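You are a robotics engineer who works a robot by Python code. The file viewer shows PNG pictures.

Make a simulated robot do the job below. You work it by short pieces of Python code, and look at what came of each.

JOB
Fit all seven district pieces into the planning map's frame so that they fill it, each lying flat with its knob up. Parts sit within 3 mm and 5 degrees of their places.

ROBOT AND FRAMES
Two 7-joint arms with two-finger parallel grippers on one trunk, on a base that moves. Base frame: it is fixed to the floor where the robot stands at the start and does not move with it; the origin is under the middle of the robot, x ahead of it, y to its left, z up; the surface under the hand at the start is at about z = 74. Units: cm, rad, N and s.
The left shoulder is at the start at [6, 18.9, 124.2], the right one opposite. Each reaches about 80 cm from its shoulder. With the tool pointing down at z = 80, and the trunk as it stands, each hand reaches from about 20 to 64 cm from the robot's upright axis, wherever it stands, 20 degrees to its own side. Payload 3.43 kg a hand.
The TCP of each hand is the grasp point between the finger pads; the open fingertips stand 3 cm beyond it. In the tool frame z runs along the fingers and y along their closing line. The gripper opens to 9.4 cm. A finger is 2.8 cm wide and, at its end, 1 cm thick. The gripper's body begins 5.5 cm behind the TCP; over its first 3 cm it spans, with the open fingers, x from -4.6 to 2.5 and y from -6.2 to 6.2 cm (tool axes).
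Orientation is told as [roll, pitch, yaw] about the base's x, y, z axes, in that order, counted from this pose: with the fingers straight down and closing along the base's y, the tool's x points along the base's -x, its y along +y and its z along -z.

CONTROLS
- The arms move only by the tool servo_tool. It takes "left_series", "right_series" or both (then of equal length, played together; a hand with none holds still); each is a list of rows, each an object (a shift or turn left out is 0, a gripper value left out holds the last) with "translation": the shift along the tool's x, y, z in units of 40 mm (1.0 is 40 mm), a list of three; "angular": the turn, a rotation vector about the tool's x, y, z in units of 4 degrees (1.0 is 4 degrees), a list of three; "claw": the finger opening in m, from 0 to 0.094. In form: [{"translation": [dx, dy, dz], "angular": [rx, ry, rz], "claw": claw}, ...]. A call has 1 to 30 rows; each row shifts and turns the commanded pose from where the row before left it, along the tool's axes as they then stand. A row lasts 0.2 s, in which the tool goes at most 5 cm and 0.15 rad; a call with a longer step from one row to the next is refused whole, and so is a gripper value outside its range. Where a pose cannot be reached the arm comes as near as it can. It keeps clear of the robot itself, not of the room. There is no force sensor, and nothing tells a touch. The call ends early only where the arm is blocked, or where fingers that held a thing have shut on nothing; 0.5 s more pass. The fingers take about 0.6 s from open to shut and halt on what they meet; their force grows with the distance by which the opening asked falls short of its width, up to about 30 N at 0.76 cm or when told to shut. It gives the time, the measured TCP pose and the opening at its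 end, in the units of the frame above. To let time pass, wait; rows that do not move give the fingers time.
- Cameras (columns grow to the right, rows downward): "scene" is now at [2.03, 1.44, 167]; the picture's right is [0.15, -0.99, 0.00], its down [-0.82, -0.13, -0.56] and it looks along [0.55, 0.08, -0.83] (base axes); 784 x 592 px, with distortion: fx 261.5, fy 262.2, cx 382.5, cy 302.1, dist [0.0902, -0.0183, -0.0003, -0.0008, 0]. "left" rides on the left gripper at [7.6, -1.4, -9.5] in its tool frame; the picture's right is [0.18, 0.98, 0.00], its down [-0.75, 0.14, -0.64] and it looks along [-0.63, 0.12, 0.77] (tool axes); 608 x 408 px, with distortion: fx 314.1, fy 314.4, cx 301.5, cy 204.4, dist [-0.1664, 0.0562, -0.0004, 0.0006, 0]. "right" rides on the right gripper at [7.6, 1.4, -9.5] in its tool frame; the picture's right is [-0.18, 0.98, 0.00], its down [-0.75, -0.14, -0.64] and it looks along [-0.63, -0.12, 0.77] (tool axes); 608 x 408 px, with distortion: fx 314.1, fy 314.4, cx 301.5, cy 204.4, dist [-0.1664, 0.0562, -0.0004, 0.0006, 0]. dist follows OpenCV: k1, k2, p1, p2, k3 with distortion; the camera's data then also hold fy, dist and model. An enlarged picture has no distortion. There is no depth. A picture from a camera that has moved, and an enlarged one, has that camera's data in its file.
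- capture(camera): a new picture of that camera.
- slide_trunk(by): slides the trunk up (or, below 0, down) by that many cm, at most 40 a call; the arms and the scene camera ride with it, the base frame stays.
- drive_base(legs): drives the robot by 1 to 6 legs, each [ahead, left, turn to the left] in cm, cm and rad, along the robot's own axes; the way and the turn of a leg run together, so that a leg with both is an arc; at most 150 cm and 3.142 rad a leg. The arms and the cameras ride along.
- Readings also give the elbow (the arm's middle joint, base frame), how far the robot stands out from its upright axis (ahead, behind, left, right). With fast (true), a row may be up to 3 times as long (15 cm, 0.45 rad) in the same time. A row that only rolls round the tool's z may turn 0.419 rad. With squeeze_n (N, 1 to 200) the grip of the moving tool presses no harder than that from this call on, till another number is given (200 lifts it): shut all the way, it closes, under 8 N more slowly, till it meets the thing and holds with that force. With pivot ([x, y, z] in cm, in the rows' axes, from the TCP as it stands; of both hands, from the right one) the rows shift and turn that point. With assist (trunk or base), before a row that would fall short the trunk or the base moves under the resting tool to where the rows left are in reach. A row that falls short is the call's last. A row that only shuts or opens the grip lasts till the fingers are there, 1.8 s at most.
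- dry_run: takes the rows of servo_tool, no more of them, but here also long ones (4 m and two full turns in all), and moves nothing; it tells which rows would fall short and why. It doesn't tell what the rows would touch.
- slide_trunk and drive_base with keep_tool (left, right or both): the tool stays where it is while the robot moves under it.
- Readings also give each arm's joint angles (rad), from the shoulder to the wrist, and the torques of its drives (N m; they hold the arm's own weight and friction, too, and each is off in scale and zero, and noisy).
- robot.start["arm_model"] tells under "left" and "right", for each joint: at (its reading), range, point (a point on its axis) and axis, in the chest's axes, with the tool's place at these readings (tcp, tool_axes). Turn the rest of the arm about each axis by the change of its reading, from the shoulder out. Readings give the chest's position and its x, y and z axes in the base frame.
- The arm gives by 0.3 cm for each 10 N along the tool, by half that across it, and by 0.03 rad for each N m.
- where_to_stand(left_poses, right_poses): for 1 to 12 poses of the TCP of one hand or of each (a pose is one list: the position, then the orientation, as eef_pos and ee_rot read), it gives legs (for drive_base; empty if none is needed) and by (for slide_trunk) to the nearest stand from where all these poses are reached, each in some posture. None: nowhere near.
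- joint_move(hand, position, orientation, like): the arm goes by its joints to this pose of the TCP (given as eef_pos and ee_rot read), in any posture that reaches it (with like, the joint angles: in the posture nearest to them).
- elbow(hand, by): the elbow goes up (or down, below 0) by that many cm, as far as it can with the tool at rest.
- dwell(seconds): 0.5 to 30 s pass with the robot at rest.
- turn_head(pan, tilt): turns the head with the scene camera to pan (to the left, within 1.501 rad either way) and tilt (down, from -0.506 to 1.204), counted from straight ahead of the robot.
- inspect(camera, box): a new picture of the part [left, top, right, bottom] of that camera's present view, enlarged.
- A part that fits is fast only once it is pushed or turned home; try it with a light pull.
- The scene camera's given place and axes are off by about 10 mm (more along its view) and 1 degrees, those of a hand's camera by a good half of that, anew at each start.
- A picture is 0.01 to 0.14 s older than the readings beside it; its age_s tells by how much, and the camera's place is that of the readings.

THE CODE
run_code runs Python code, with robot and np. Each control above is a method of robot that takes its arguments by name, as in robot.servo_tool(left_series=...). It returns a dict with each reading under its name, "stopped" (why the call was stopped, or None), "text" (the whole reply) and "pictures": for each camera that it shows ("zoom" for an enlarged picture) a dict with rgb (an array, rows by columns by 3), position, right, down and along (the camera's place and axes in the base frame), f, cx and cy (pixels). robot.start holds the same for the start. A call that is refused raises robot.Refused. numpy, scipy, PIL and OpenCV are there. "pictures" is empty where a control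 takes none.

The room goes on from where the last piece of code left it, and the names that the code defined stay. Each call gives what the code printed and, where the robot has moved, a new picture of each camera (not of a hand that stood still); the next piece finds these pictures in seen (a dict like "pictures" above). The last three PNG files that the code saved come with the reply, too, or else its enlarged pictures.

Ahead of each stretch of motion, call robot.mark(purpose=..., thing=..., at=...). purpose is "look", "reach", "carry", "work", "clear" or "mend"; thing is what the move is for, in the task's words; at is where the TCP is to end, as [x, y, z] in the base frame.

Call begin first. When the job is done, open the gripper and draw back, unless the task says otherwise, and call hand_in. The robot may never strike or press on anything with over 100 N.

Request:
begin()

```text
The code runs in /workdir/runs/start0.
t: 0.0
left_eef_pos: [23.64, 50.13, 101.46]
left_ee_rot: [-0.001, 0.001, 0.0]
left_opening: 9.39
left_joint angles: [1.058, 0.445, 0.464, 1.812, 0.0, 0.419, -1.058]
left_joint torques: [0.16, -9.93, -8.45, -1.33, -0.22, 0.1, -0.16]
left_elbow: [16.52, 37.56, 145.35]
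right_eef_pos: [41.38, -1.25, 108.61]
right_ee_rot: [-0.002, 0.001, -0.001]
right_opening: 9.38
right_joint angles: [-0.459, 0.468, 0.225, 1.789, 0.0, 0.661, 0.459]
right_joint torques: [0.02, -12.51, -8.48, -4.9, -0.28, -0.09, 0.06]
right_elbow: [23.68, -10.23, 148.42]
trunk travel left (down, up): [-81.4, 17.6]
robot x, y, heading: [-0.02, -0.17, 0.004]
stands out: [46.7, 23.0, 56.3, 27.5]
chest position: [0.03, 0.18, 124.16]
chest axes: [[1.0, 0.0, -0.0011], [0.0, 1.0, -0.0015], [0.0011, 0.0015, 1.0]]
head pan, tilt: [0.152, 0.979]
at 0 s; pictures: scene, right, left
```

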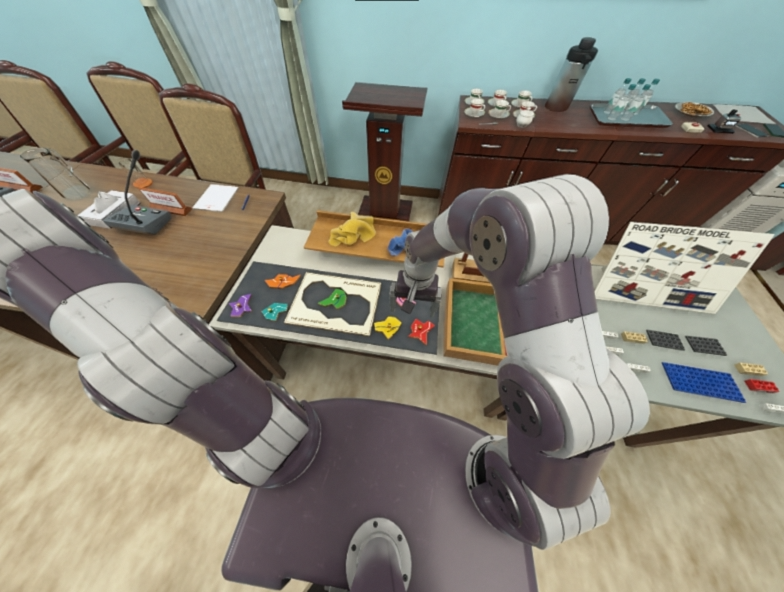

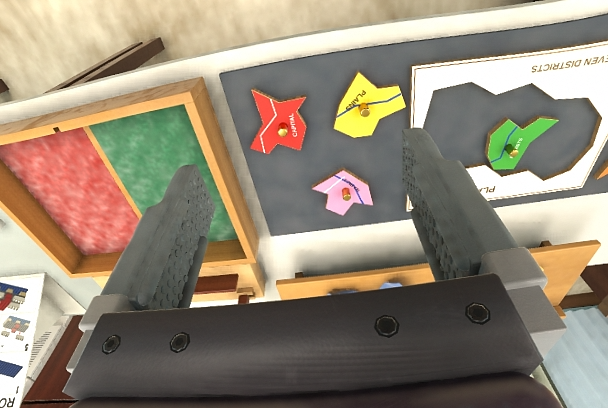

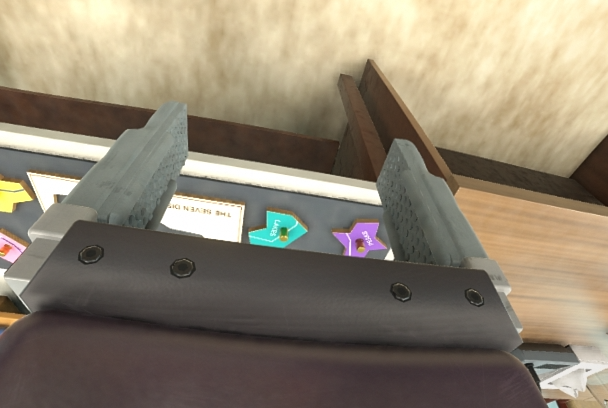

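```python
import cv2, json
from PIL import Image
print(robot.start.keys())
for k,p in robot.start['pictures'].items():
    print(k,{a:(b if a!='rgb' else b.shape) for a,b in p.items()})
r=robot.inspect(camera='scene',box=[205,240,455,370])
print(r['text'])
z=r['pictures']['zoom']; print({a:(b if a!='rgb' else b.shape) for a,b in z.items()})
print(robot.start['arm_model'])
```

```text
dict_keys(['stopped', 'text', 't', 'left_eef_pos', 'left_ee_rot', 'left_opening', 'left_joint angles', 'left_joint torques', 'left_elbow', 'right_eef_pos', 'right_ee_rot', 'right_opening', 'right_joint angles', 'right_joint torques', 'right_elbow', 'trunk travel left (down, up)', 'robot x, y, heading', 'stands out', 'chest position', 'chest axes', 'head pan, tilt', 'pictures', 'arm_model'])
scene {'position': array([  2.03,   1.44, 167.  ]), 'right': array([ 0.1507, -0.9886,  0.0013]), 'down': array([-0.8214, -0.1259, -0.5562]), 'along': array([ 0.5501,  0.0828, -0.831 ]), 'f': 261.5, 'cx': 382.5, 'cy': 302.1, 'fy': 262.2, 'dist': array([ 0.0902, -0.0183, -0.0003, -0.0008,  0.    ]), 'model': 'radial', 'age_s': 0.038, 'rgb': (592, 784, 3)}
right {'position': array([3.3670e+01, 2.0000e-02, 1.1817e+02]), 'right': array([1.847e-01, 9.828e-01, 4.000e-04]), 'down': array([ 0.7543, -0.142 ,  0.6411]), 'along': array([ 0.6301, -0.1181, -0.7675]), 'f': 314.1, 'cx': 301.5, 'cy': 204.4, 'fy': 314.4, 'dist': array([-0.1664,  0.0562, -0.0004,  0.0006,  0.    ]), 'model': 'radial', 'age_s': 0.032, 'rgb': (408, 608, 3)}
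left {'position': array([ 15.98,  48.68, 111.02]), 'right': array([-0.1827,  0.9832, -0.0029]), 'down': array([0.7551, 0.1422, 0.64  ]), 'along': array([ 0.6296,  0.1147, -0.7684]), 'f': 314.1, 'cx': 301.5, 'cy': 204.4, 'fy': 314.4, 'dist': array([-0.1664,  0.0562, -0.0004,  0.0006,  0.    ]), 'model': 'radial', 'age_s': 0.039, 'rgb': (408, 608, 3)}
3.22 times; it has an f, cx and cy of its own
{'position': array([  2.03,   1.44, 167.  ]), 'right': array([ 0.1507, -0.9886,  0.0013]), 'down': array([-0.8214, -0.1259, -0.5562]), 'along': array([ 0.5501,  0.0828, -0.831 ]), 'f': 842.9, 'cx': 551.6, 'cy': 286.4, 'age_s': 0.038, 'rgb': (591, 784, 3)}
{'left': {'at': [1.05837, 0.44558, 0.46478, 1.81252, -0.00052, 0.41836, -1.05802], 'range': [[-2.25147, 2.25147], [-0.31416, 2.70526], [-0.45379, 1.65806], [0.03491, 2.56563], [-2.86234, 2.86234], [-2.00713, 0.95993], [-3.00197, 3.00197]], 'point': [[5.87, 18.71, -9.93], [5.86, 18.7, 0.07], [9.2, 24.64, 14.41], [16.38, 37.41, 21.44], [19.67, 43.25, 14.95], [23.35, 49.79, -1.84], [23.36, 49.81, -8.84]], 'axis': [[-0.0011, -0.0015, 1.0], [-0.8716, 0.4902, -0.0002], [-0.8716, 0.4902, -0.0002], [-0.8716, 0.4902, -0.0002], [-0.2003, -0.3557, 0.9129], [-0.8714, 0.4906, 0.0], [-0.0011, -0.0019, 1.0]], 'slides': [False, False, False, False, False, False, False], 'tcp': [23.37, 49.83, -22.34], 'tool_axes': [[-1.0, 0.0, -0.0011], [0.0, 1.0, 0.0019], [0.0011, 0.0019, -1.0]]}, 'right': {'at': [-0.45902, 0.46705, 0.22515, 1.78826, 0.00052, 0.66096, 0.45832], 'range': [[-2.25147, 2.25147], [-0.31416, 2.70526], [-0.45379, 1.65806], [0.03491, 2.56563], [-2.86234, 2.86234], [-2.00713, 0.95993], [-3.00197, 3.00197]], 'point': [[5.87, -19.05, -9.98], [5.86, -19.07, 0.02], [12.25, -15.92, 14.21], [23.72, -10.26, 24.24], [30.94, -6.69, 19.55], [41.09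, -1.66, 5.05], [41.09, -1.65, -1.95]], 'axis': [[0.0011, 0.0015, -1.0], [-0.443, 0.8965, 0.0008], [-0.443, 0.8965, 0.0008], [-0.443, 0.8965, 0.0008], [0.5514, 0.2732, -0.7882], [-0.4426, 0.8967, 0.0012], [0.0012, 0.0019, -1.0]], 'slides': [False, False, False, False, False, False, False], 'tcp': [41.11, -1.63, -15.45], 'tool_axes': [[-1.0, -0.0001, -0.0012], [-0.0002, 1.0, 0.0019], [0.0012, 0.0019, -1.0]]}}
at 0 s; pictures: 002_zoom.png
```

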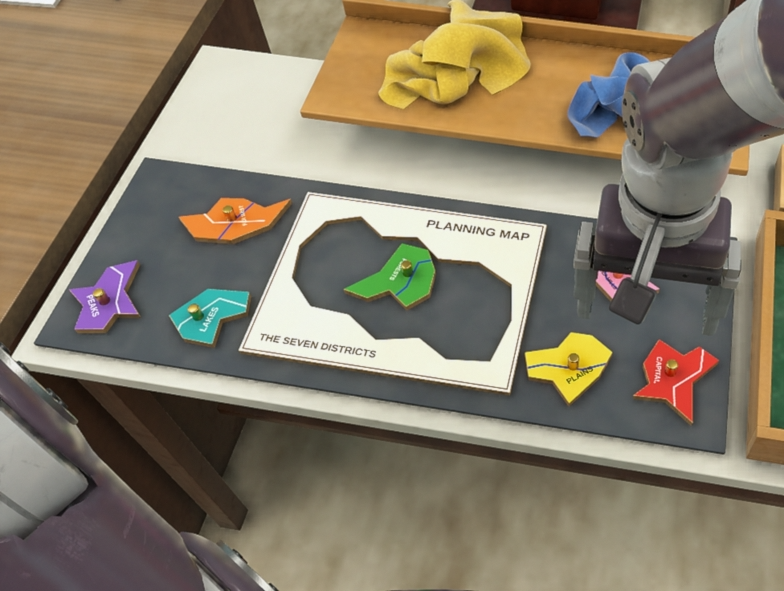

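```python
import pickle
Z={}
def zoom(cam,box,name=None):
    r=robot.inspect(camera=cam,box=[int(b) for b in box]); p=r['pictures']['zoom']
    if name: Z[name]=p
    return p
zoom('scene',[205,250,335,348],'s_l')
zoom('scene',[268,255,398,353],'s_m')
zoom('scene',[335,270,465,368],'s_r')
for k in Z: print(k,Z[k]['f'],Z[k]['cx'],Z[k]['cy'],Z[k]['rgb'].shape)
```

```text
s_l 1591.5 1056.2 314.0 (591, 784, 3)
s_m 1586.6 686.4 284.0 (591, 784, 3)
s_r 1586.9 287.3 194.1 (591, 784, 3)
at 0 s; pictures: 003_zoom.png, 004_zoom.png, 005_zoom.png
```

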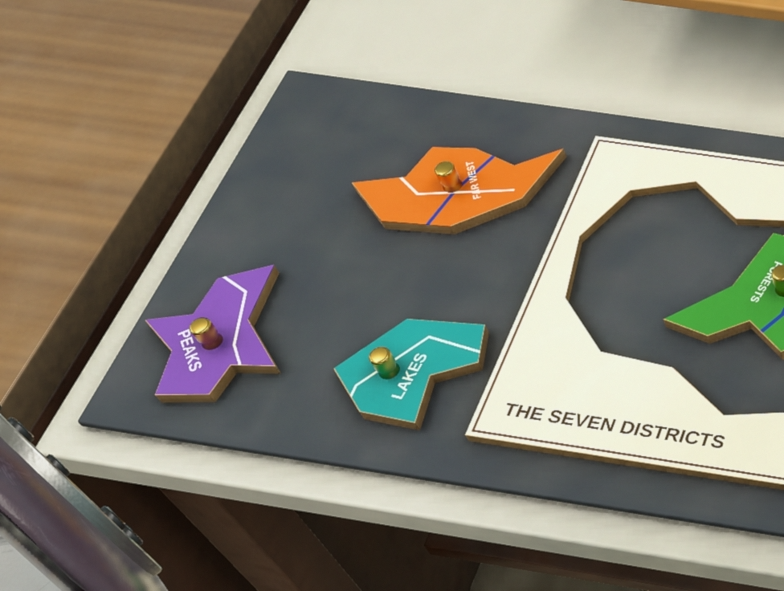

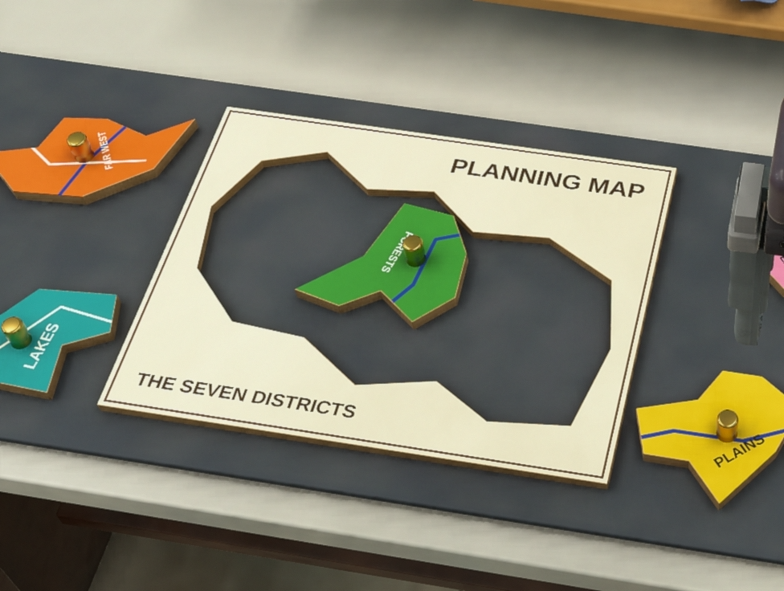

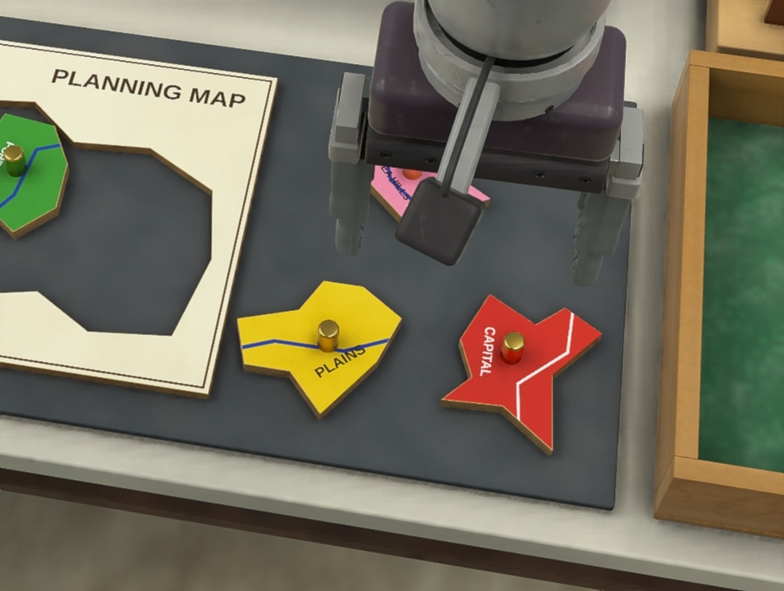

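```python
zoom('right',[230,55,430,225],'r0_a')
zoom('right',[400,40,608,220],'r0_b')
zoom('left',[220,170,420,290],'l0_a')
for k in Z: print(k,Z[k]['f'],Z[k]['cx'],Z[k]['cy'],Z[k]['rgb'].shape)
```

```text
s_l 1591.5 1056.2 314.0 (591, 784, 3)
s_m 1586.6 686.4 284.0 (591, 784, 3)
s_r 1586.9 287.3 194.1 (591, 784, 3)
r0_a 713.8 233.5 361.3 (410, 608, 3)
r0_b 629.2 -93.2 373.7 (410, 608, 3)
l0_a 925.6 246.1 125.8 (410, 608, 3)
at 0 s; pictures: 006_zoom.png, 007_zoom.png, 008_zoom.png
```

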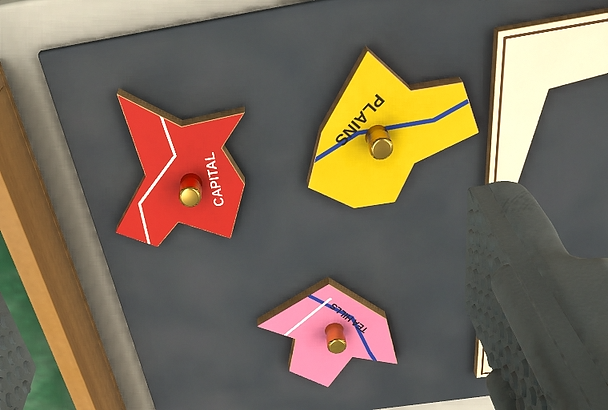

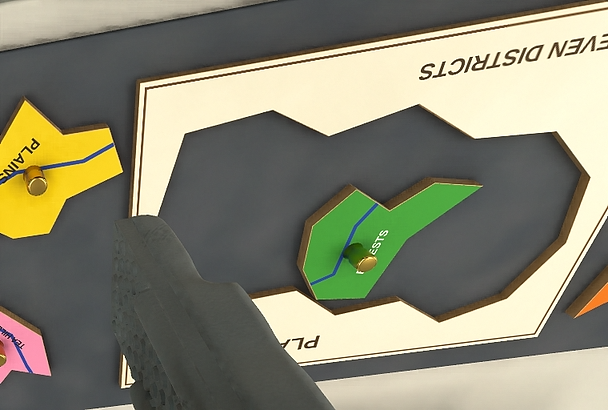

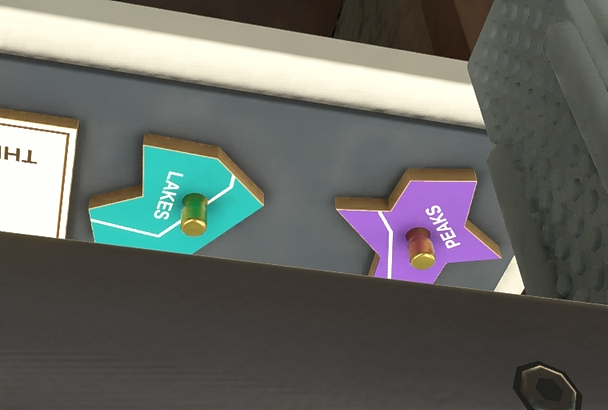

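```python
def ray(p,uv):
    uv=np.atleast_2d(np.array(uv,float))
    if 'dist' in p and p['dist'] is not None:
        K=np.array([[p['f'],0,p['cx']],[0,p.get('fy',p['f']),p['cy']],[0,0,1]])
        n=cv2.undistortPointsIter(uv.reshape(-1,1,2),K,np.array(p['dist']),None,None,(3,50,1e-9)).reshape(-1,2)
    else:
        n=np.c_[(uv[:,0]-p['cx'])/p['f'],(uv[:,1]-p['cy'])/p.get('fy',p['f'])]
    d=n[:,:1]*p['right']+n[:,1:]*p['down']+p['along']
    return d/np.linalg.norm(d,axis=1,keepdims=True)
def onz(p,uv,z):
    d=ray(p,uv); t=(z-p['position'][2])/d[:,2]
    return p['position']+d*t[:,None]
def proj(p,X):
    X=np.atleast_2d(X)-p['position']
    c=np.c_[X@p['right'],X@p['down'],X@p['along']]
    x=c[:,0]/c[:,2];y=c[:,1]/c[:,2]
    if 'dist' in p and p['dist'] is not None:
        k1,k2,p1,p2,k3=p['dist']; r2=x*x+y*y; s=1+k1*r2+k2*r2*r2+k3*r2**3
        x,y=x*s+2*p1*x*y+p2*(r2+2*x*x), y*s+p1*(r2+2*y*y)+2*p2*x*y
    return np.c_[x*p['f']+p['cx'],y*p.get('fy',p['f'])+p['cy']]
def tri(obs):
    A=np.zeros((3,3));b=np.zeros(3)
    L=[]
    for p,uv in obs:
        d=ray(p,uv)[0];M=np.eye(3)-np.outer(d,d);A+=M;b+=M@p['position'];L.append((M,p['position']))
    X=np.linalg.solve(A,b)
    return X,[round(float(np.linalg.norm(M@(X-o))),2) for M,o in L]
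np.set_printoptions(precision=2,suppress=True,linewidth=150)
print(tri([(Z['s_r'],(319,414)),(Z['r0_a'],(366,50))]))
print(tri([(Z['s_r'],(551,451)),(Z['r0_a'],(117,95))]))
print(tri([(Z['s_r'],(209,394)),(Z['r0_a'],(498,31))]))
print(tri([(Z['s_r'],(328,329)),(Z['r0_a'],(381,149))]))
print(tri([(Z['s_m'],(296,290)),(Z['r0_b'],(483,185))]))
print(tri([(Z['s_l'],(467,435)),(Z['l0_a'],(77,128))]))
print(tri([(Z['s_l'],(155,395)),(Z['l0_a'],(476,181))]))
print(tri([(Z['s_l'],(380,355)),(Z['l0_a'],(193,228))]))
def topview(p,z,x0,x1,y0,y1,s):
    # image up=+x, left=+y
    W=int((y1-y0)*s);H=int((x1-x0)*s)
    v,u=np.mgrid[0:H,0:W]
    X=np.c_[(x1-v.ravel()/s),(y1-u.ravel()/s),np.full(H*W,z)]
    uv=proj(p,X).astype(np.float32)
    return cv2.remap(p['rgb'],uv[:,0].reshape(H,W),uv[:,1].reshape(H,W),cv2.INTER_CUBIC)
T=None
for k in ['s_l','s_r','s_m']:
    t=topview(Z[k],75,35,80,-15,75,14)
    T=t if T is None else np.where(t.sum(2,keepdims=True)>0,t,T)
Image.fromarray(T).save('top.png')
```

```text
(array([49.83,  6.24, 68.01]), [0.19, 0.19])
(array([47.38, -9.43, 73.5 ]), [0.65, 0.65])
(array([49.3 , 13.96, 70.25]), [0.14, 0.14])
(array([57.74,  6.87, 66.07]), [0.09, 0.09])
(array([59.66, 37.99, 73.72]), [0.48, 0.48])
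(array([45.76, 46.07, 77.43]), [0.55, 0.55])
(array([44.92, 65.93, 78.43]), [0.91, 0.91])
(array([49.48, 52.45, 79.53]), [0.7, 0.7])
at 0 s; pictures: top.png
```

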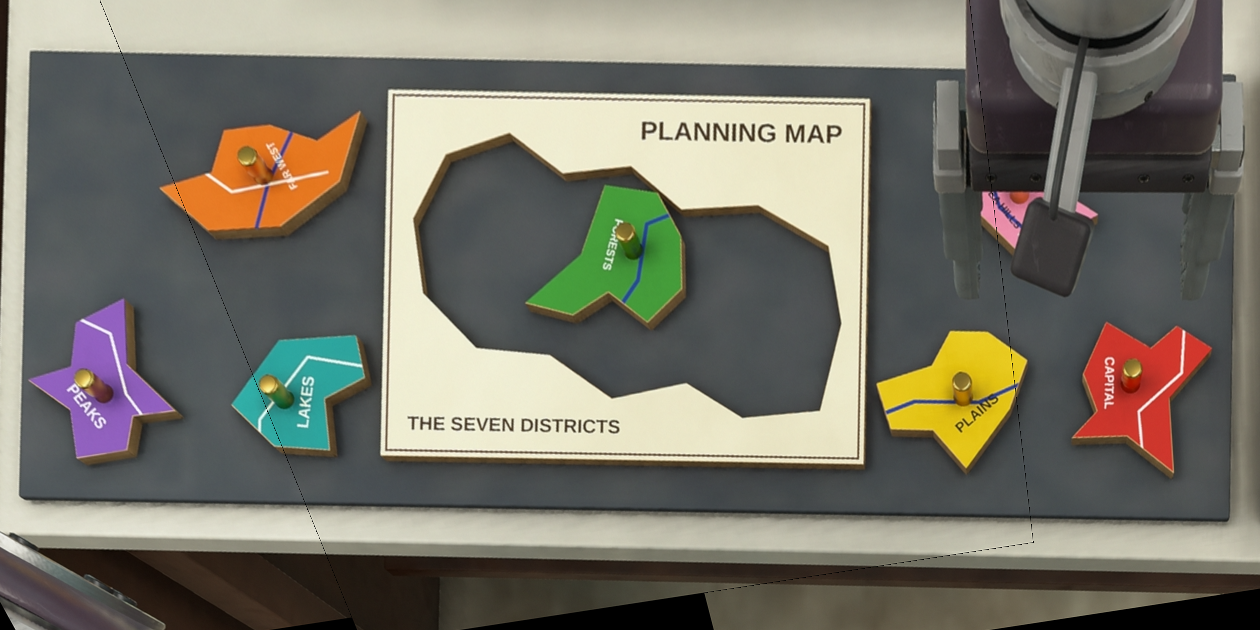

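```python
cent={'purple':(53,67.5,'s_l'),'teal':(52,53.5,'s_l'),'orange':(67.5,56.5,'s_l'),'green':(62,31.5,'s_m'),'yellow':(51.5,7,'s_r'),'red':(51.5,-6.5,'s_r')}
print(onz(Z['r0_a'],[(330,330),(380,130),(185,170)],75))
c=onz(Z['r0_a'],[(330,330)],75)[0]; cent['pink']=(c[0],c[1],'r0_a')
tiles=[]
for k,(x,y,im) in cent.items():
    t=topview(Z[im],75,x-8,x+8,y-8,y+8,30)[:479,:479].copy(); t=cv2.copyMakeBorder(t,0,480-t.shape[0],0,480-t.shape[1],cv2.BORDER_CONSTANT)
    tiles.append(t)
tiles.append(tiles[0]*0)
Image.fromarray(np.vstack([np.hstack(tiles[:2]),np.hstack(tiles[2:4])])).save('t1.png')
Image.fromarray(np.vstack([np.hstack(tiles[4:6]),np.hstack(tiles[6:8])])).save('t2.png')
```

```text
[[67.42  1.16 75.  ]
 [52.42  5.76 75.  ]
 [52.76 -6.73 75.  ]]
at 0 s; pictures: t1.png, t2.png
```

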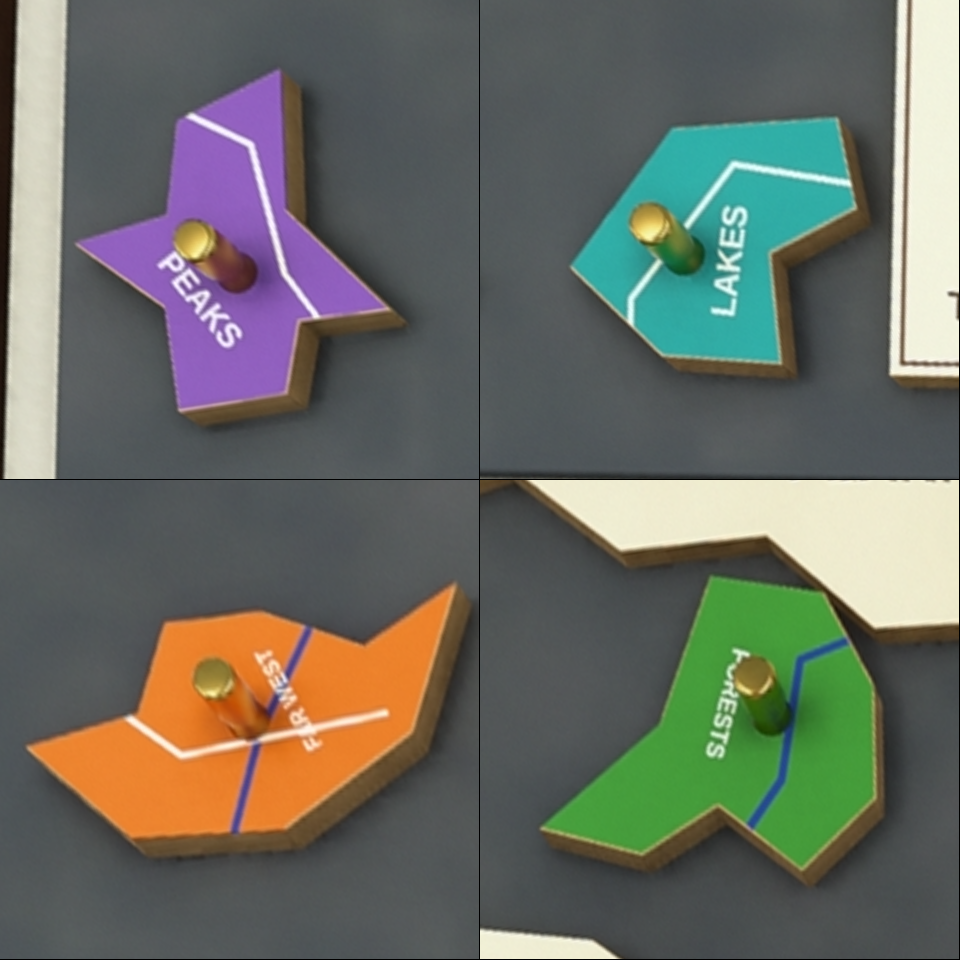

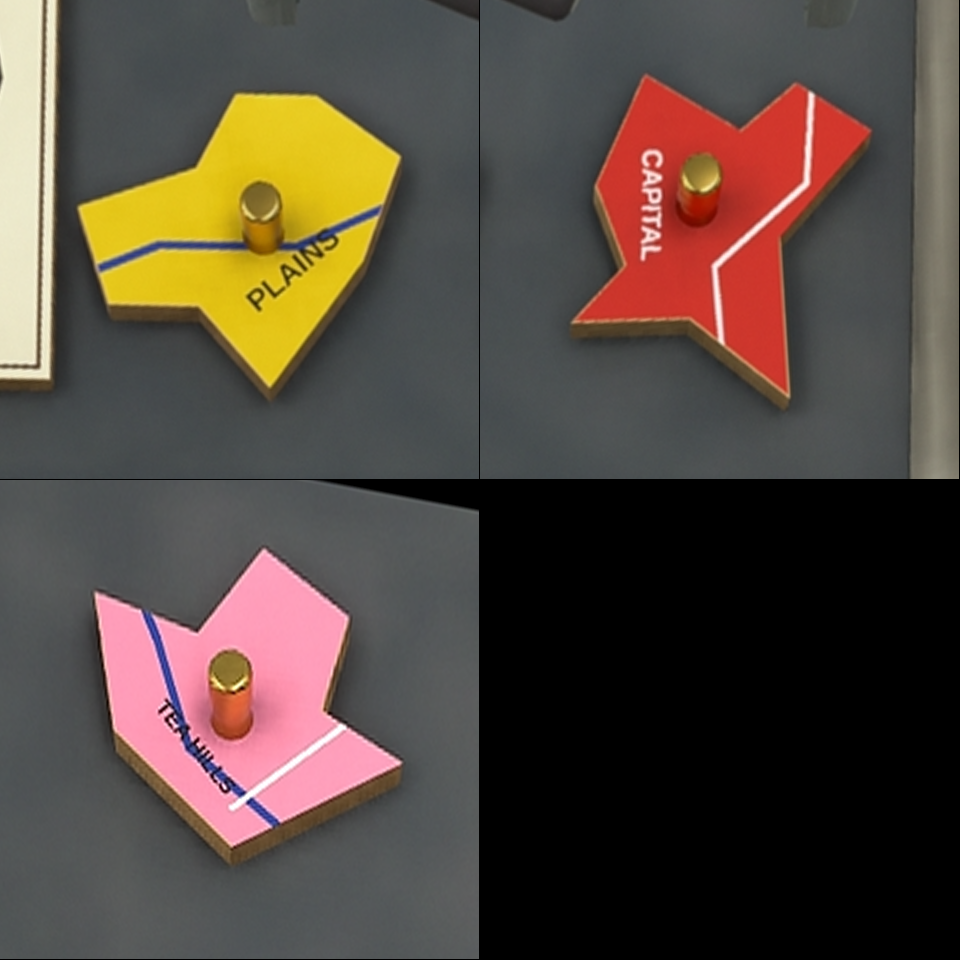

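```python
pix={'purple':[(281,69),(286,209),(389,309),(299,321),(288,393),(180,411),(164,305),(76,244),(166,213),(177,120)],
'teal':[(570,267),(672,128),(837,117),(856,208),(772,254),(780,363),(664,356)],
'orange':[(27,747),(138,713),(164,622),(262,611),(366,645),(456,582),(414,732),(287,829),(131,837)],
'green':[(710,576),(824,592),(874,687),(876,796),(804,870),(719,805),(640,855),(541,829),(661,724)],
'yellow':[(78,208),(196,167),(236,94),(317,95),(401,157),(364,260),(269,388),(200,308),(108,305)],
'red':[(646,74),(741,130),(798,83),(871,129),(780,236),(789,397),(691,319),(572,321),(624,265),(595,189)],
'pink':[(95,591),(199,632),(264,547),(349,616),(325,711),(403,762),(232,847),(115,731)]}
P0={}
for k,v in pix.items():
    v=np.array(v,float)%480; x,y,_=cent[k]
    P0[k]=np.c_[x+8-v[:,1]/30,y+8-v[:,0]/30]
t=topview(Z['s_m'],75,45,75,11,49,28); Image.fromarray(t).save('t1.png')
def area(P): return 0.5*np.sum(P[:,0]*np.roll(P[:,1],-1)-P[:,1]*np.roll(P[:,0],-1))
for k in P0: print(k,area(P0[k]),np.linalg.norm(np.roll(P0[k],-1,0)-P0[k],axis=1))
```

```text
purple -51.08944444444455 [4.67 4.79 3.03 2.43 3.65 3.57 3.57 3.17 3.12 3.86]
teal -49.41555555555533 [5.75 5.51 3.1  3.19 3.64 3.87 4.31]
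orange -66.3383333333336 [3.87 3.15 3.29 3.65 3.66 5.19 5.33 5.21 4.58]
green -61.14166666666654 [3.84 3.58 3.63 3.44 3.57 3.12 3.41 5.32 5.2 ]
yellow -58.684444444444495 [4.16 2.77 2.7  3.48 3.65 5.31 3.52 3.07 3.38]
red -53.40555555555564 [3.68 2.46 2.88 4.68 5.38 4.18 3.97 2.55 2.71 4.19]
pink -55.82055555555564 [3.73 3.57 3.65 3.27 3.11 6.37 5.49 4.71]
at 0 s; pictures: t1.png
```

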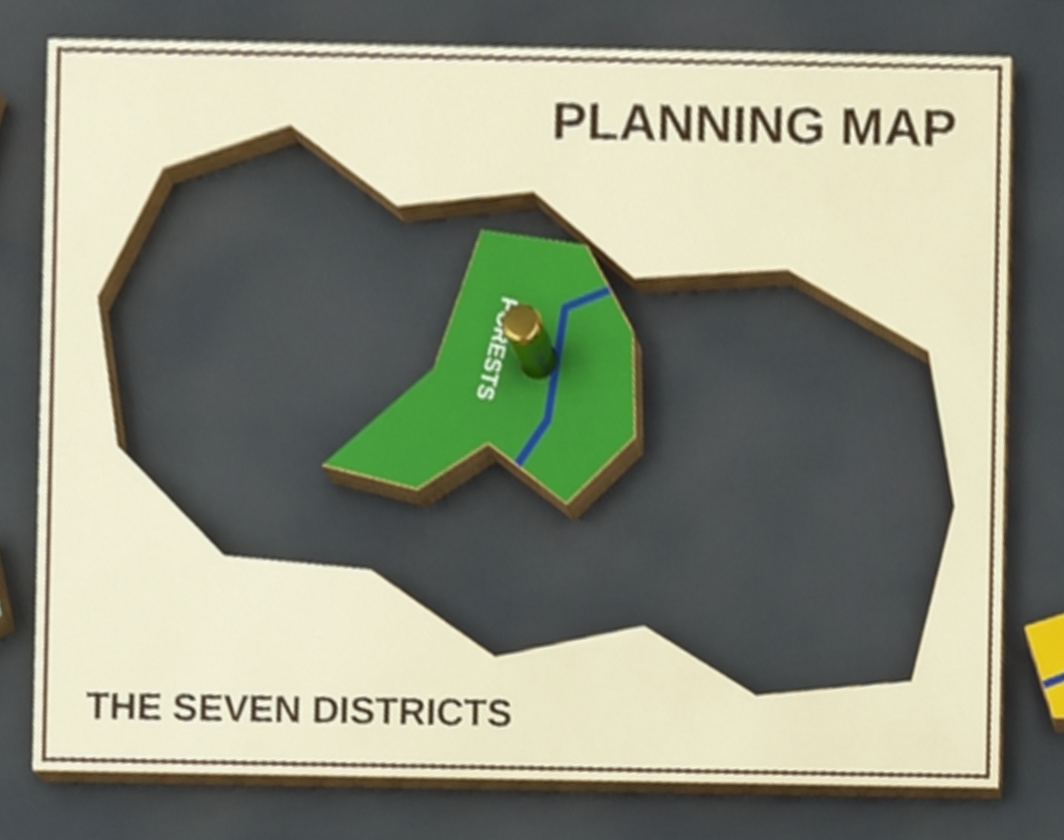

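```python
hv=np.array([(291,125),(398,207),(533,192),(634,279),(789,270),(928,351),(954,506),(911,680),(756,694),(643,625),(496,656),(372,569),(224,554),(118,444),(98,297),(163,169)],float)
H0=np.c_[75-hv[:,1]/28,49-hv[:,0]/28]
fv=np.array([(48,38),(1012,57),(1000,789),(33,770)],float); F0=np.c_[75-fv[:,1]/28,49-fv[:,0]/28]
print(area(H0),sum(area(P0[k]) for k in P0),np.linalg.norm(np.roll(H0,-1,0)-H0,axis=1))
print(F0,np.linalg.norm(np.roll(F0,-1,0)-F0,axis=1))
from scipy import ndimage as ndi
from scipy.optimize import least_squares
def R2(a): return np.array([[np.cos(a),-np.sin(a)],[np.sin(a),np.cos(a)]])
S=10;O=np.array([44.,10.])
def rast(P):
    m=np.zeros((400,320),np.uint8); cv2.fillPoly(m,[np.round((P-O)*S*16).astype(np.int32)],1,shift=4); return m
def samp(P,d=0.3):
    out=[]
    for a,b in zip(P,np.roll(P,-1,0)):
        n=max(2,int(np.linalg.norm(b-a)/d)); out.append(a+(b-a)*(np.arange(n)/n)[:,None])
    return np.vstack(out)
PS={k:samp(P0[k]) for k in P0}
def sdf(m): return (ndi.distance_transform_edt(m)-ndi.distance_transform_edt(1-m))/S
beam=[(0,{})]
for depth in range(7):
    new=[]
    for sc,pl in beam:
        m=rast(H0); edges=list(zip(H0,np.roll(H0,-1,0)))
        for k,(a,t) in pl.items():
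            Q=P0[k]@R2(a).T+t; m=m&(1-rast(Q)); edges+=list(zip(np.roll(Q,-1,0),Q))
        D=sdf(m)
        for k in P0:
            if k in pl: continue
            P=P0[k]
            for a,b in zip(P,np.roll(P,-1,0)):
                for c,d in edges:
                    if abs(np.linalg.norm(b-a)-np.linalg.norm(d-c))>0.7: continue
                    an=np.arctan2(*(d-c)[::-1])-np.arctan2(*(b-a)[::-1]); t=(c+d)/2-R2(an)@(a+b)/2
                    q=(PS[k]@R2(an).T+t-O)*S
                    v=ndi.map_coordinates(D,[q[:,1],q[:,0]],order=1,cval=-5)
                    if v.min()<-0.8: continue
                    s=np.sum(np.exp(-(v/0.4)**2))*0.3
                    new.append((sc+s,{**pl,k:(an,t)}))
    new.sort(key=lambda e:-e[0]); beam=[];seen_=set()
    for sc,pl in new:
        key=tuple(sorted((k,)+tuple(np.round((P0[k].mean(0)@R2(a).T+t)/1.5).astype(int))+(int(round((a%(2*np.pi))/0.4)),) for k,(a,t) in pl.items()))
        if key in seen_: continue
        seen_.add(key); beam.append((sc,pl))
        if len(beam)>=25: break
    print(depth,[round(b[0],1) for b in beam[:6]])
sol=beam[0][1]
col={'purple':(140,70,190),'teal':(30,170,160),'orange':(240,120,30),'green':(60,160,50),'yellow':(230,200,30),'red':(215,50,40),'pink':(255,150,180)}
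def draw(polys,fn,extra=None):
    im=np.full((840,1064,3),255,np.uint8)
    f=lambda P:np.round(np.c_[(49-P[:,1])*28,(75-P[:,0])*28]*16).astype(np.int32)
    for k,Q in polys.items():
        if k in col: cv2.fillPoly(im,[f(Q)],col[k],cv2.LINE_AA,shift=4)
    for k,Q in polys.items(): cv2.polylines(im,[f(Q)],True,(0,0,0),1,cv2.LINE_AA,shift=4)
    Image.fromarray(im).save(fn)
draw({**{k:P0[k]@R2(a).T+t for k,(a,t) in sol.items()},'H':H0},'sol.png')
for k,(a,t) in sol.items(): print(k,round((np.degrees(a)+180)%360-180,1),P0[k].mean(0),P0[k].mean(0)@R2(a).T+t)
```

```text
-409.09183673469374 -395.89555555555575 [4.81 4.85 4.76 5.55 5.75 5.61 6.4  5.56 4.73 5.37 5.41 5.31 5.46 5.3  5.13 4.83]
[[73.64 47.29]
 [72.96 12.86]
 [46.82 13.29]
 [47.5  47.82]] [34.44 26.15 34.54 26.15]
0 [np.float64(19.7), np.float64(16.8), np.float64(15.3), np.float64(13.0), np.float64(12.5), np.float64(12.4)]
1 [np.float64(37.1), np.float64(36.1), np.float64(35.8), np.float64(35.5), np.float64(35.0), np.float64(34.4)]
2 [np.float64(59.4), np.float64(59.3), np.float64(55.2), np.float64(54.1), np.float64(53.7), np.float64(53.3)]
3 [np.float64(76.0), np.float64(75.9), np.float64(74.7), np.float64(74.6), np.float64(73.9), np.float64(72.6)]
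4 [np.float64(97.2), np.float64(95.2), np.float64(94.9), np.float64(94.8), np.float64(94.7), np.float64(93.8)]
5 [np.float64(116.6), np.float64(116.5), np.float64(115.7), np.float64(115.4), np.float64(115.4), np.float64(114.7)]
6 [np.float64(142.1), np.float64(140.9), np.float64(139.3), np.float64(138.3), np.float64(137.4), np.float64(136.4)]
teal -84.0 [51.94 52.97] [59.95 19.41]
pink 49.9 [68.77  0.9 ] [54.71 20.43]
red 90.1 [52.36 -6.19] [62.73 26.99]
yellow -41.8 [52.16  6.97] [56.45 28.1 ]
green 102.7 [61.06 30.87] [57.45 35.32]
purple 50.5 [52.35 67.81] [65.12 34.63]
orange -120.2 [68.1  56.19] [63.33 41.15]
at 0 s; pictures: sol.png
```

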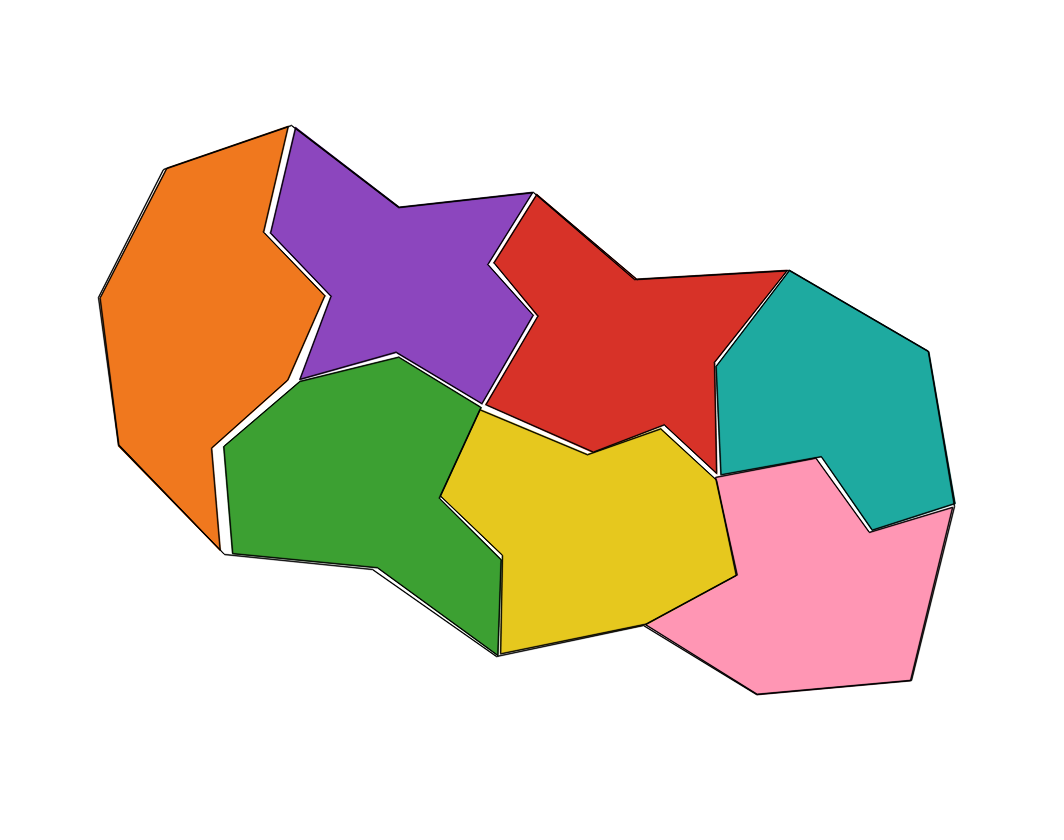

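```python
d=np.radians
L=[[61,31,78.5,0,0,d(-45)],[57.5,35.3,78.5,0,0,d(58)],[68,56,78.5,0,0,d(60)],[63.3,41.2,78.5,0,0,d(-60)],[52,68,78.5,0,0,d(-25)],[65,34.6,78.5,0,0,d(25)],[52,53,78.5,0,0,d(30)],[60,19.4,78.5,0,0,d(-54)]]
Rr=[[52,-6,78.5,0,0,d(-45)],[62.7,27,78.5,0,0,d(45)],[52,7,78.5,0,0,d(30)],[56.5,28,78.5,0,0,d(-12)],[68,1,78.5,0,0,d(-15)],[54.7,20.4,78.5,0,0,d(35)]]
print(robot.where_to_stand(left_poses=L,right_poses=Rr)['text'])
p=zoom('scene',[60,290,560,520],'floor')
sc=robot.start['pictures']['scene']
print(onz(sc,[(283,378),(492,418),(268,380)],0), onz(sc,[(208,325),(497,370),(200,322),(0,295)],74))
print(onz(robot.start['pictures']['left'],[(0,0),(100,0),(200,0),(300,0),(600,0)],25))
```

```text
legs: [[30.0, 7.5, 0.0]]
by: -10.0
[[ 46.01  71.63   0.  ]
 [ 42.37 -56.97   0.  ]
 [ 43.58  80.31   0.  ]] [[ 42.63  76.45  74.  ]
 [ 40.92 -34.31  74.  ]
 [ 43.46  80.06  74.  ]
 [ 44.07 159.71  74.  ]]
[[ 34.87 -25.28  25.  ]
 [ 30.5   -0.19  25.  ]
 [ 27.22  25.25  25.  ]
 [ 23.39  49.41  25.  ]
 [  7.43 122.64  25.  ]]
at 0 s; pictures: scene, 010_zoom.png
```

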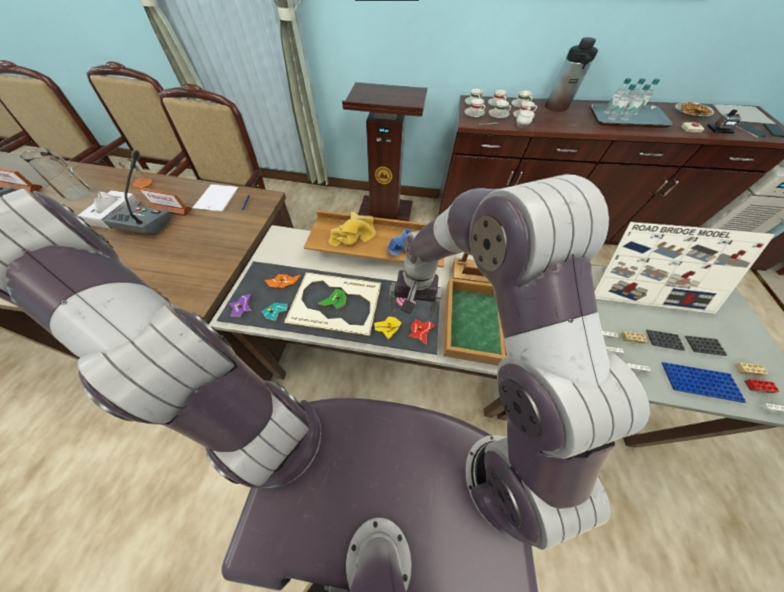

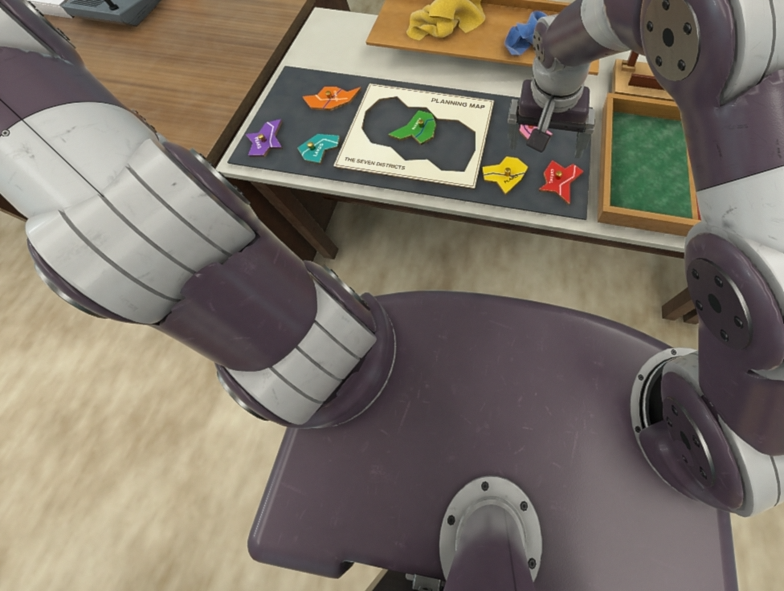

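```python
from scipy.spatial.transform import Rotation as Rot
AM=robot.start['arm_model']
def fk(h,q):
    m=AM[h]; R=np.eye(3); t=np.zeros(3)
    for i in range(7):
        a=np.array(m['axis'][i]);p=np.array(m['point'][i]); Ri=Rot.from_rotvec(a/np.linalg.norm(a)*(q[i]-m['at'][i])).as_matrix()
        t=t+R@(p-Ri@p); R=R@Ri
    return R@np.array(m['tcp'])+t, R@np.array(m['tool_axes']).T
RD=np.diag([-1.,1,-1])
def Rof(rpy): return Rot.from_euler('xyz',rpy).as_matrix()@RD
def ik(h,pose,chest,q0=None):
    m=AM[h]; lo,hi=np.array(m['range']).T; q0=np.array(m['at']) if q0 is None else q0
    Rt=Rof(pose[3:]); pt=np.array(pose[:3])-chest
    def f(q):
        p,R=fk(h,q); return np.r_[p-pt,30*Rot.from_matrix(R@Rt.T).as_rotvec(),0.02*(q-q0)]
    s=least_squares(f,np.clip(q0,lo+1e-3,hi-1e-3),bounds=(lo,hi)); return s.x,np.linalg.norm(s.fun[:6])
for ch in ([13,30,124.2],[13,30,116]):
    print(ch)
    for h,LL in (('left',L),('right',Rr)):
        for ps in LL:
            q,e=ik(h,ps,np.array(ch)); print(h,ps[:2],q,round(e,2))
```

```text
[13, 30, 124.2]
left [61, 31] [-0.4   1.4   0.27  1.04  0.    0.44 -0.39] 0.0
left [57.5, 35.3] [-0.33  1.26  0.4   1.22  0.01  0.26  1.34] 0.0
left [68, 56] [0.15 1.56 0.13 0.84 0.   0.61 0.9 ] 0.0
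left [63.3, 41.2] [-0.17  1.38  0.29  1.07  0.    0.41 -0.88] 0.0
left [52, 68] [ 0.53  1.2   0.47  1.3   0.    0.17 -0.97] 0.0
left [65, 34.6] [-0.3   1.5   0.18  0.92  0.    0.54  0.73] 0.0
left [52, 53] [ 0.13  1.14  0.52  1.48  0.73  0.   -0.33] 0.0
left [60, 19.4] [-0.62  1.61  0.09  0.78  0.    0.66 -0.33] 0.0
right [52, -6] [ 0.47  1.22  0.4   1.4  -0.02  0.12  0.33] 0.0
right [62.7, 27] [-0.35  1.47  0.16  1.05 -0.    0.47 -0.43] 0.0
right [52, 7] [ 0.12  1.23  0.34  1.61  0.05 -0.03 -0.69] 0.0
right [56.5, 28] [-0.43  1.31  0.3   1.27 -0.    0.26  0.64] 0.0
right [68, 1] [ 0.2   1.61  0.05  0.86 -0.    0.63  0.06] 0.0
right [54.7, 20.4] [-0.26  1.22  0.4   1.41 -0.01  0.11 -0.34] 0.0
[13, 30, 116]
left [61, 31] [-0.4   1.12  0.33  1.23  0.    0.47 -0.39] 0.0
left [57.5, 35.3] [-0.33  0.98  0.44  1.41  0.01  0.31  1.34] 0.0
left [68, 56] [0.15 1.26 0.22 1.05 0.   0.61 0.9 ] 0.0
left [63.3, 41.2] [-0.17  1.1   0.35  1.26  0.    0.44 -0.88] 0.0
left [52, 68] [ 0.53  0.92  0.51  1.49  0.    0.23 -0.97] 0.0
left [65, 34.6] [-0.3   1.2   0.26  1.12  0.    0.56  0.73] 0.0
left [52, 53] [0.13 0.85 0.56 1.66 0.02 0.07 0.38] 0.0
left [60, 19.4] [-0.62  1.29  0.19  1.01  0.    0.65 -0.33] 0.0
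right [52, -6] [ 0.47  0.95  0.43  1.6  -0.01  0.17  0.32] 0.0
right [62.7, 27] [-0.35  1.19  0.21  1.26 -0.    0.49 -0.43] 0.0
right [52, 7] [ 0.12  1.04  0.19  1.91 -0.54  0.   -0.1 ] 0.0
right [56.5, 28] [-0.43  1.04  0.34  1.46 -0.    0.3   0.64] 0.0
right [68, 1] [ 0.2   1.31  0.12  1.09 -0.    0.62  0.06] 0.0
right [54.7, 20.4] [-0.26  0.95  0.43  1.6  -0.01  0.17 -0.35] 0.0
at 0 s; pictures: none, as the robot has not moved
```

```python
robot.mark(purpose='reach',thing='district pieces and the planning map frame',at=[35.6,80,101.5])
r=robot.drive_base(legs=[[12,30,0]],keep_tool='right')
print(r['text']); last=r
```

```text
t: 7.0
left_eef_pos: [35.81, 79.26, 101.56]
left_ee_rot: [-0.002, 0.001, -0.005]
left_opening: 9.39
left_joint angles: [1.058, 0.449, 0.464, 1.81, -0.002, 0.421, -1.058]
left_joint torques: [0.37, -10.13, -8.58, -1.21, -0.24, 0.05, -0.17]
left_elbow: [28.89, 67.11, 145.63]
right_eef_pos: [41.29, -2.08, 108.58]
right_ee_rot: [-0.002, 0.002, -0.003]
right_opening: 9.38
right_joint angles: [0.494, 0.11, 0.372, 2.239, -0.003, 0.421, -0.49]
right_joint torques: [0.48, -7.68, -6.21, -3.59, -0.29, -0.18, 0.01]
right_elbow: [28.69, 4.49, 152.43]
trunk travel left (down, up): [-81.4, 17.6]
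robot x, y, heading: [12.15, 29.29, -0.008]
stands out: [34.6, 24.9, 56.3, 37.6]
chest position: [12.23, 29.35, 124.19]
chest axes: [[1.0, -0.0032, -0.0006], [0.0032, 1.0, -0.0004], [0.0006, 0.0004, 1.0]]
head pan, tilt: [0.152, 0.979]
at 7 s; pictures: scene, right, left
```

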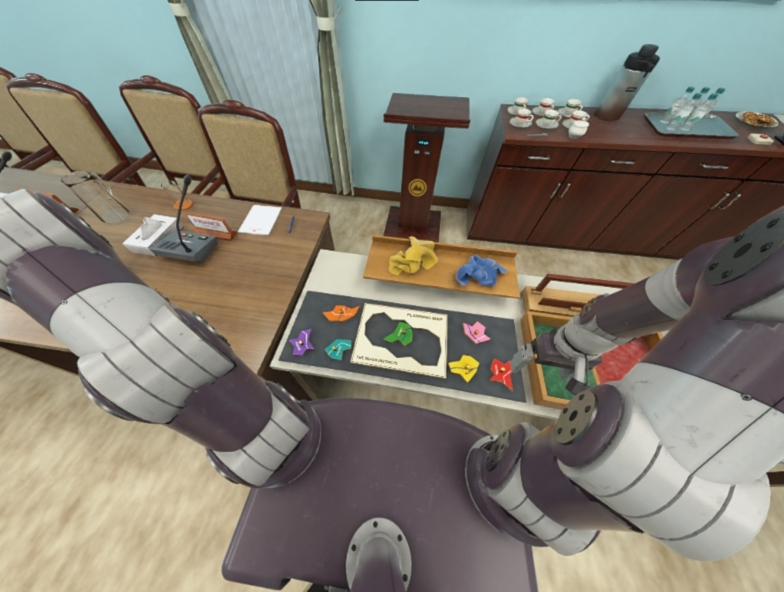

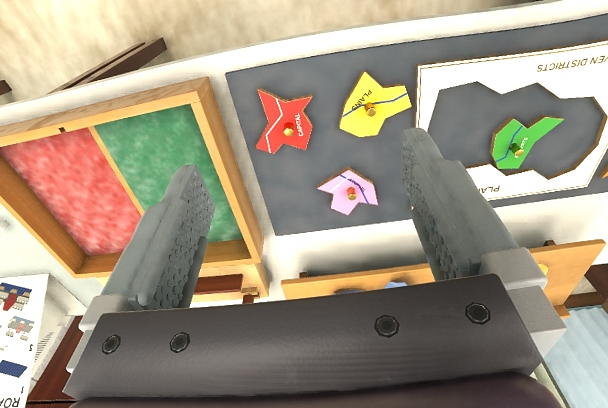

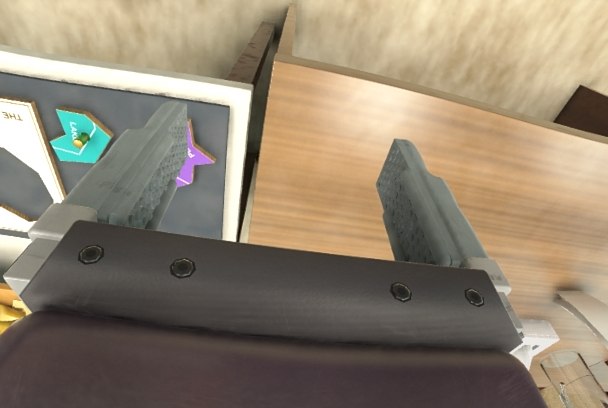

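```python
zoom('right',[245,65,420,225],'r1_a')
zoom('right',[400,40,608,220],'r1_b')
zoom('left',[0,85,230,220],'l1_a')
zoom('scene',[275,285,405,383],'s1_l')
zoom('scene',[338,292,468,390],'s1_m')
zoom('scene',[410,305,540,403],'s1_r')
for k in Z: print(k,Z[k]['f'],Z[k]['cx'],Z[k]['cy'],Z[k]['position'],Z[k]['along'])
```

```text
s_l 1591.5 1056.2 314.0 [  2.03   1.44 167.  ] [ 0.55  0.08 -0.83]
s_m 1586.6 686.4 284.0 [  2.03   1.44 167.  ] [ 0.55  0.08 -0.83]
s_r 1586.9 287.3 194.1 [  2.03   1.44 167.  ] [ 0.55  0.08 -0.83]
r0_a 713.8 233.5 361.3 [ 33.67   0.02 118.17] [ 0.63 -0.12 -0.77]
r0_b 629.2 -93.2 373.7 [ 33.67   0.02 118.17] [ 0.63 -0.12 -0.77]
l0_a 925.6 246.1 125.8 [ 15.98  48.68 111.02] [ 0.63  0.11 -0.77]
floor 438.2 496.3 132.7 [  2.03   1.44 167.  ] [ 0.55  0.08 -0.83]
r1_a 764.6 223.1 358.1 [ 33.58  -0.84 118.1 ] [ 0.63 -0.12 -0.77]
r1_b 629.2 -93.2 373.7 [ 33.58  -0.84 118.1 ] [ 0.63 -0.12 -0.77]
l1_a 701.9 769.3 336.6 [ 28.2   77.99 111.  ] [ 0.63  0.11 -0.77]
s1_l 1592.7 645.7 103.8 [ 14.01  30.61 167.  ] [ 0.55  0.08 -0.83]
s1_m 1587.8 269.1 62.5 [ 14.01  30.61 167.  ] [ 0.55  0.08 -0.83]
s1_r 1601.5 -160.8 -17.3 [ 14.01  30.61 167.  ] [ 0.55  0.08 -0.83]
at 7 s; pictures: 017_zoom.png, 018_zoom.png, 019_zoom.png
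```

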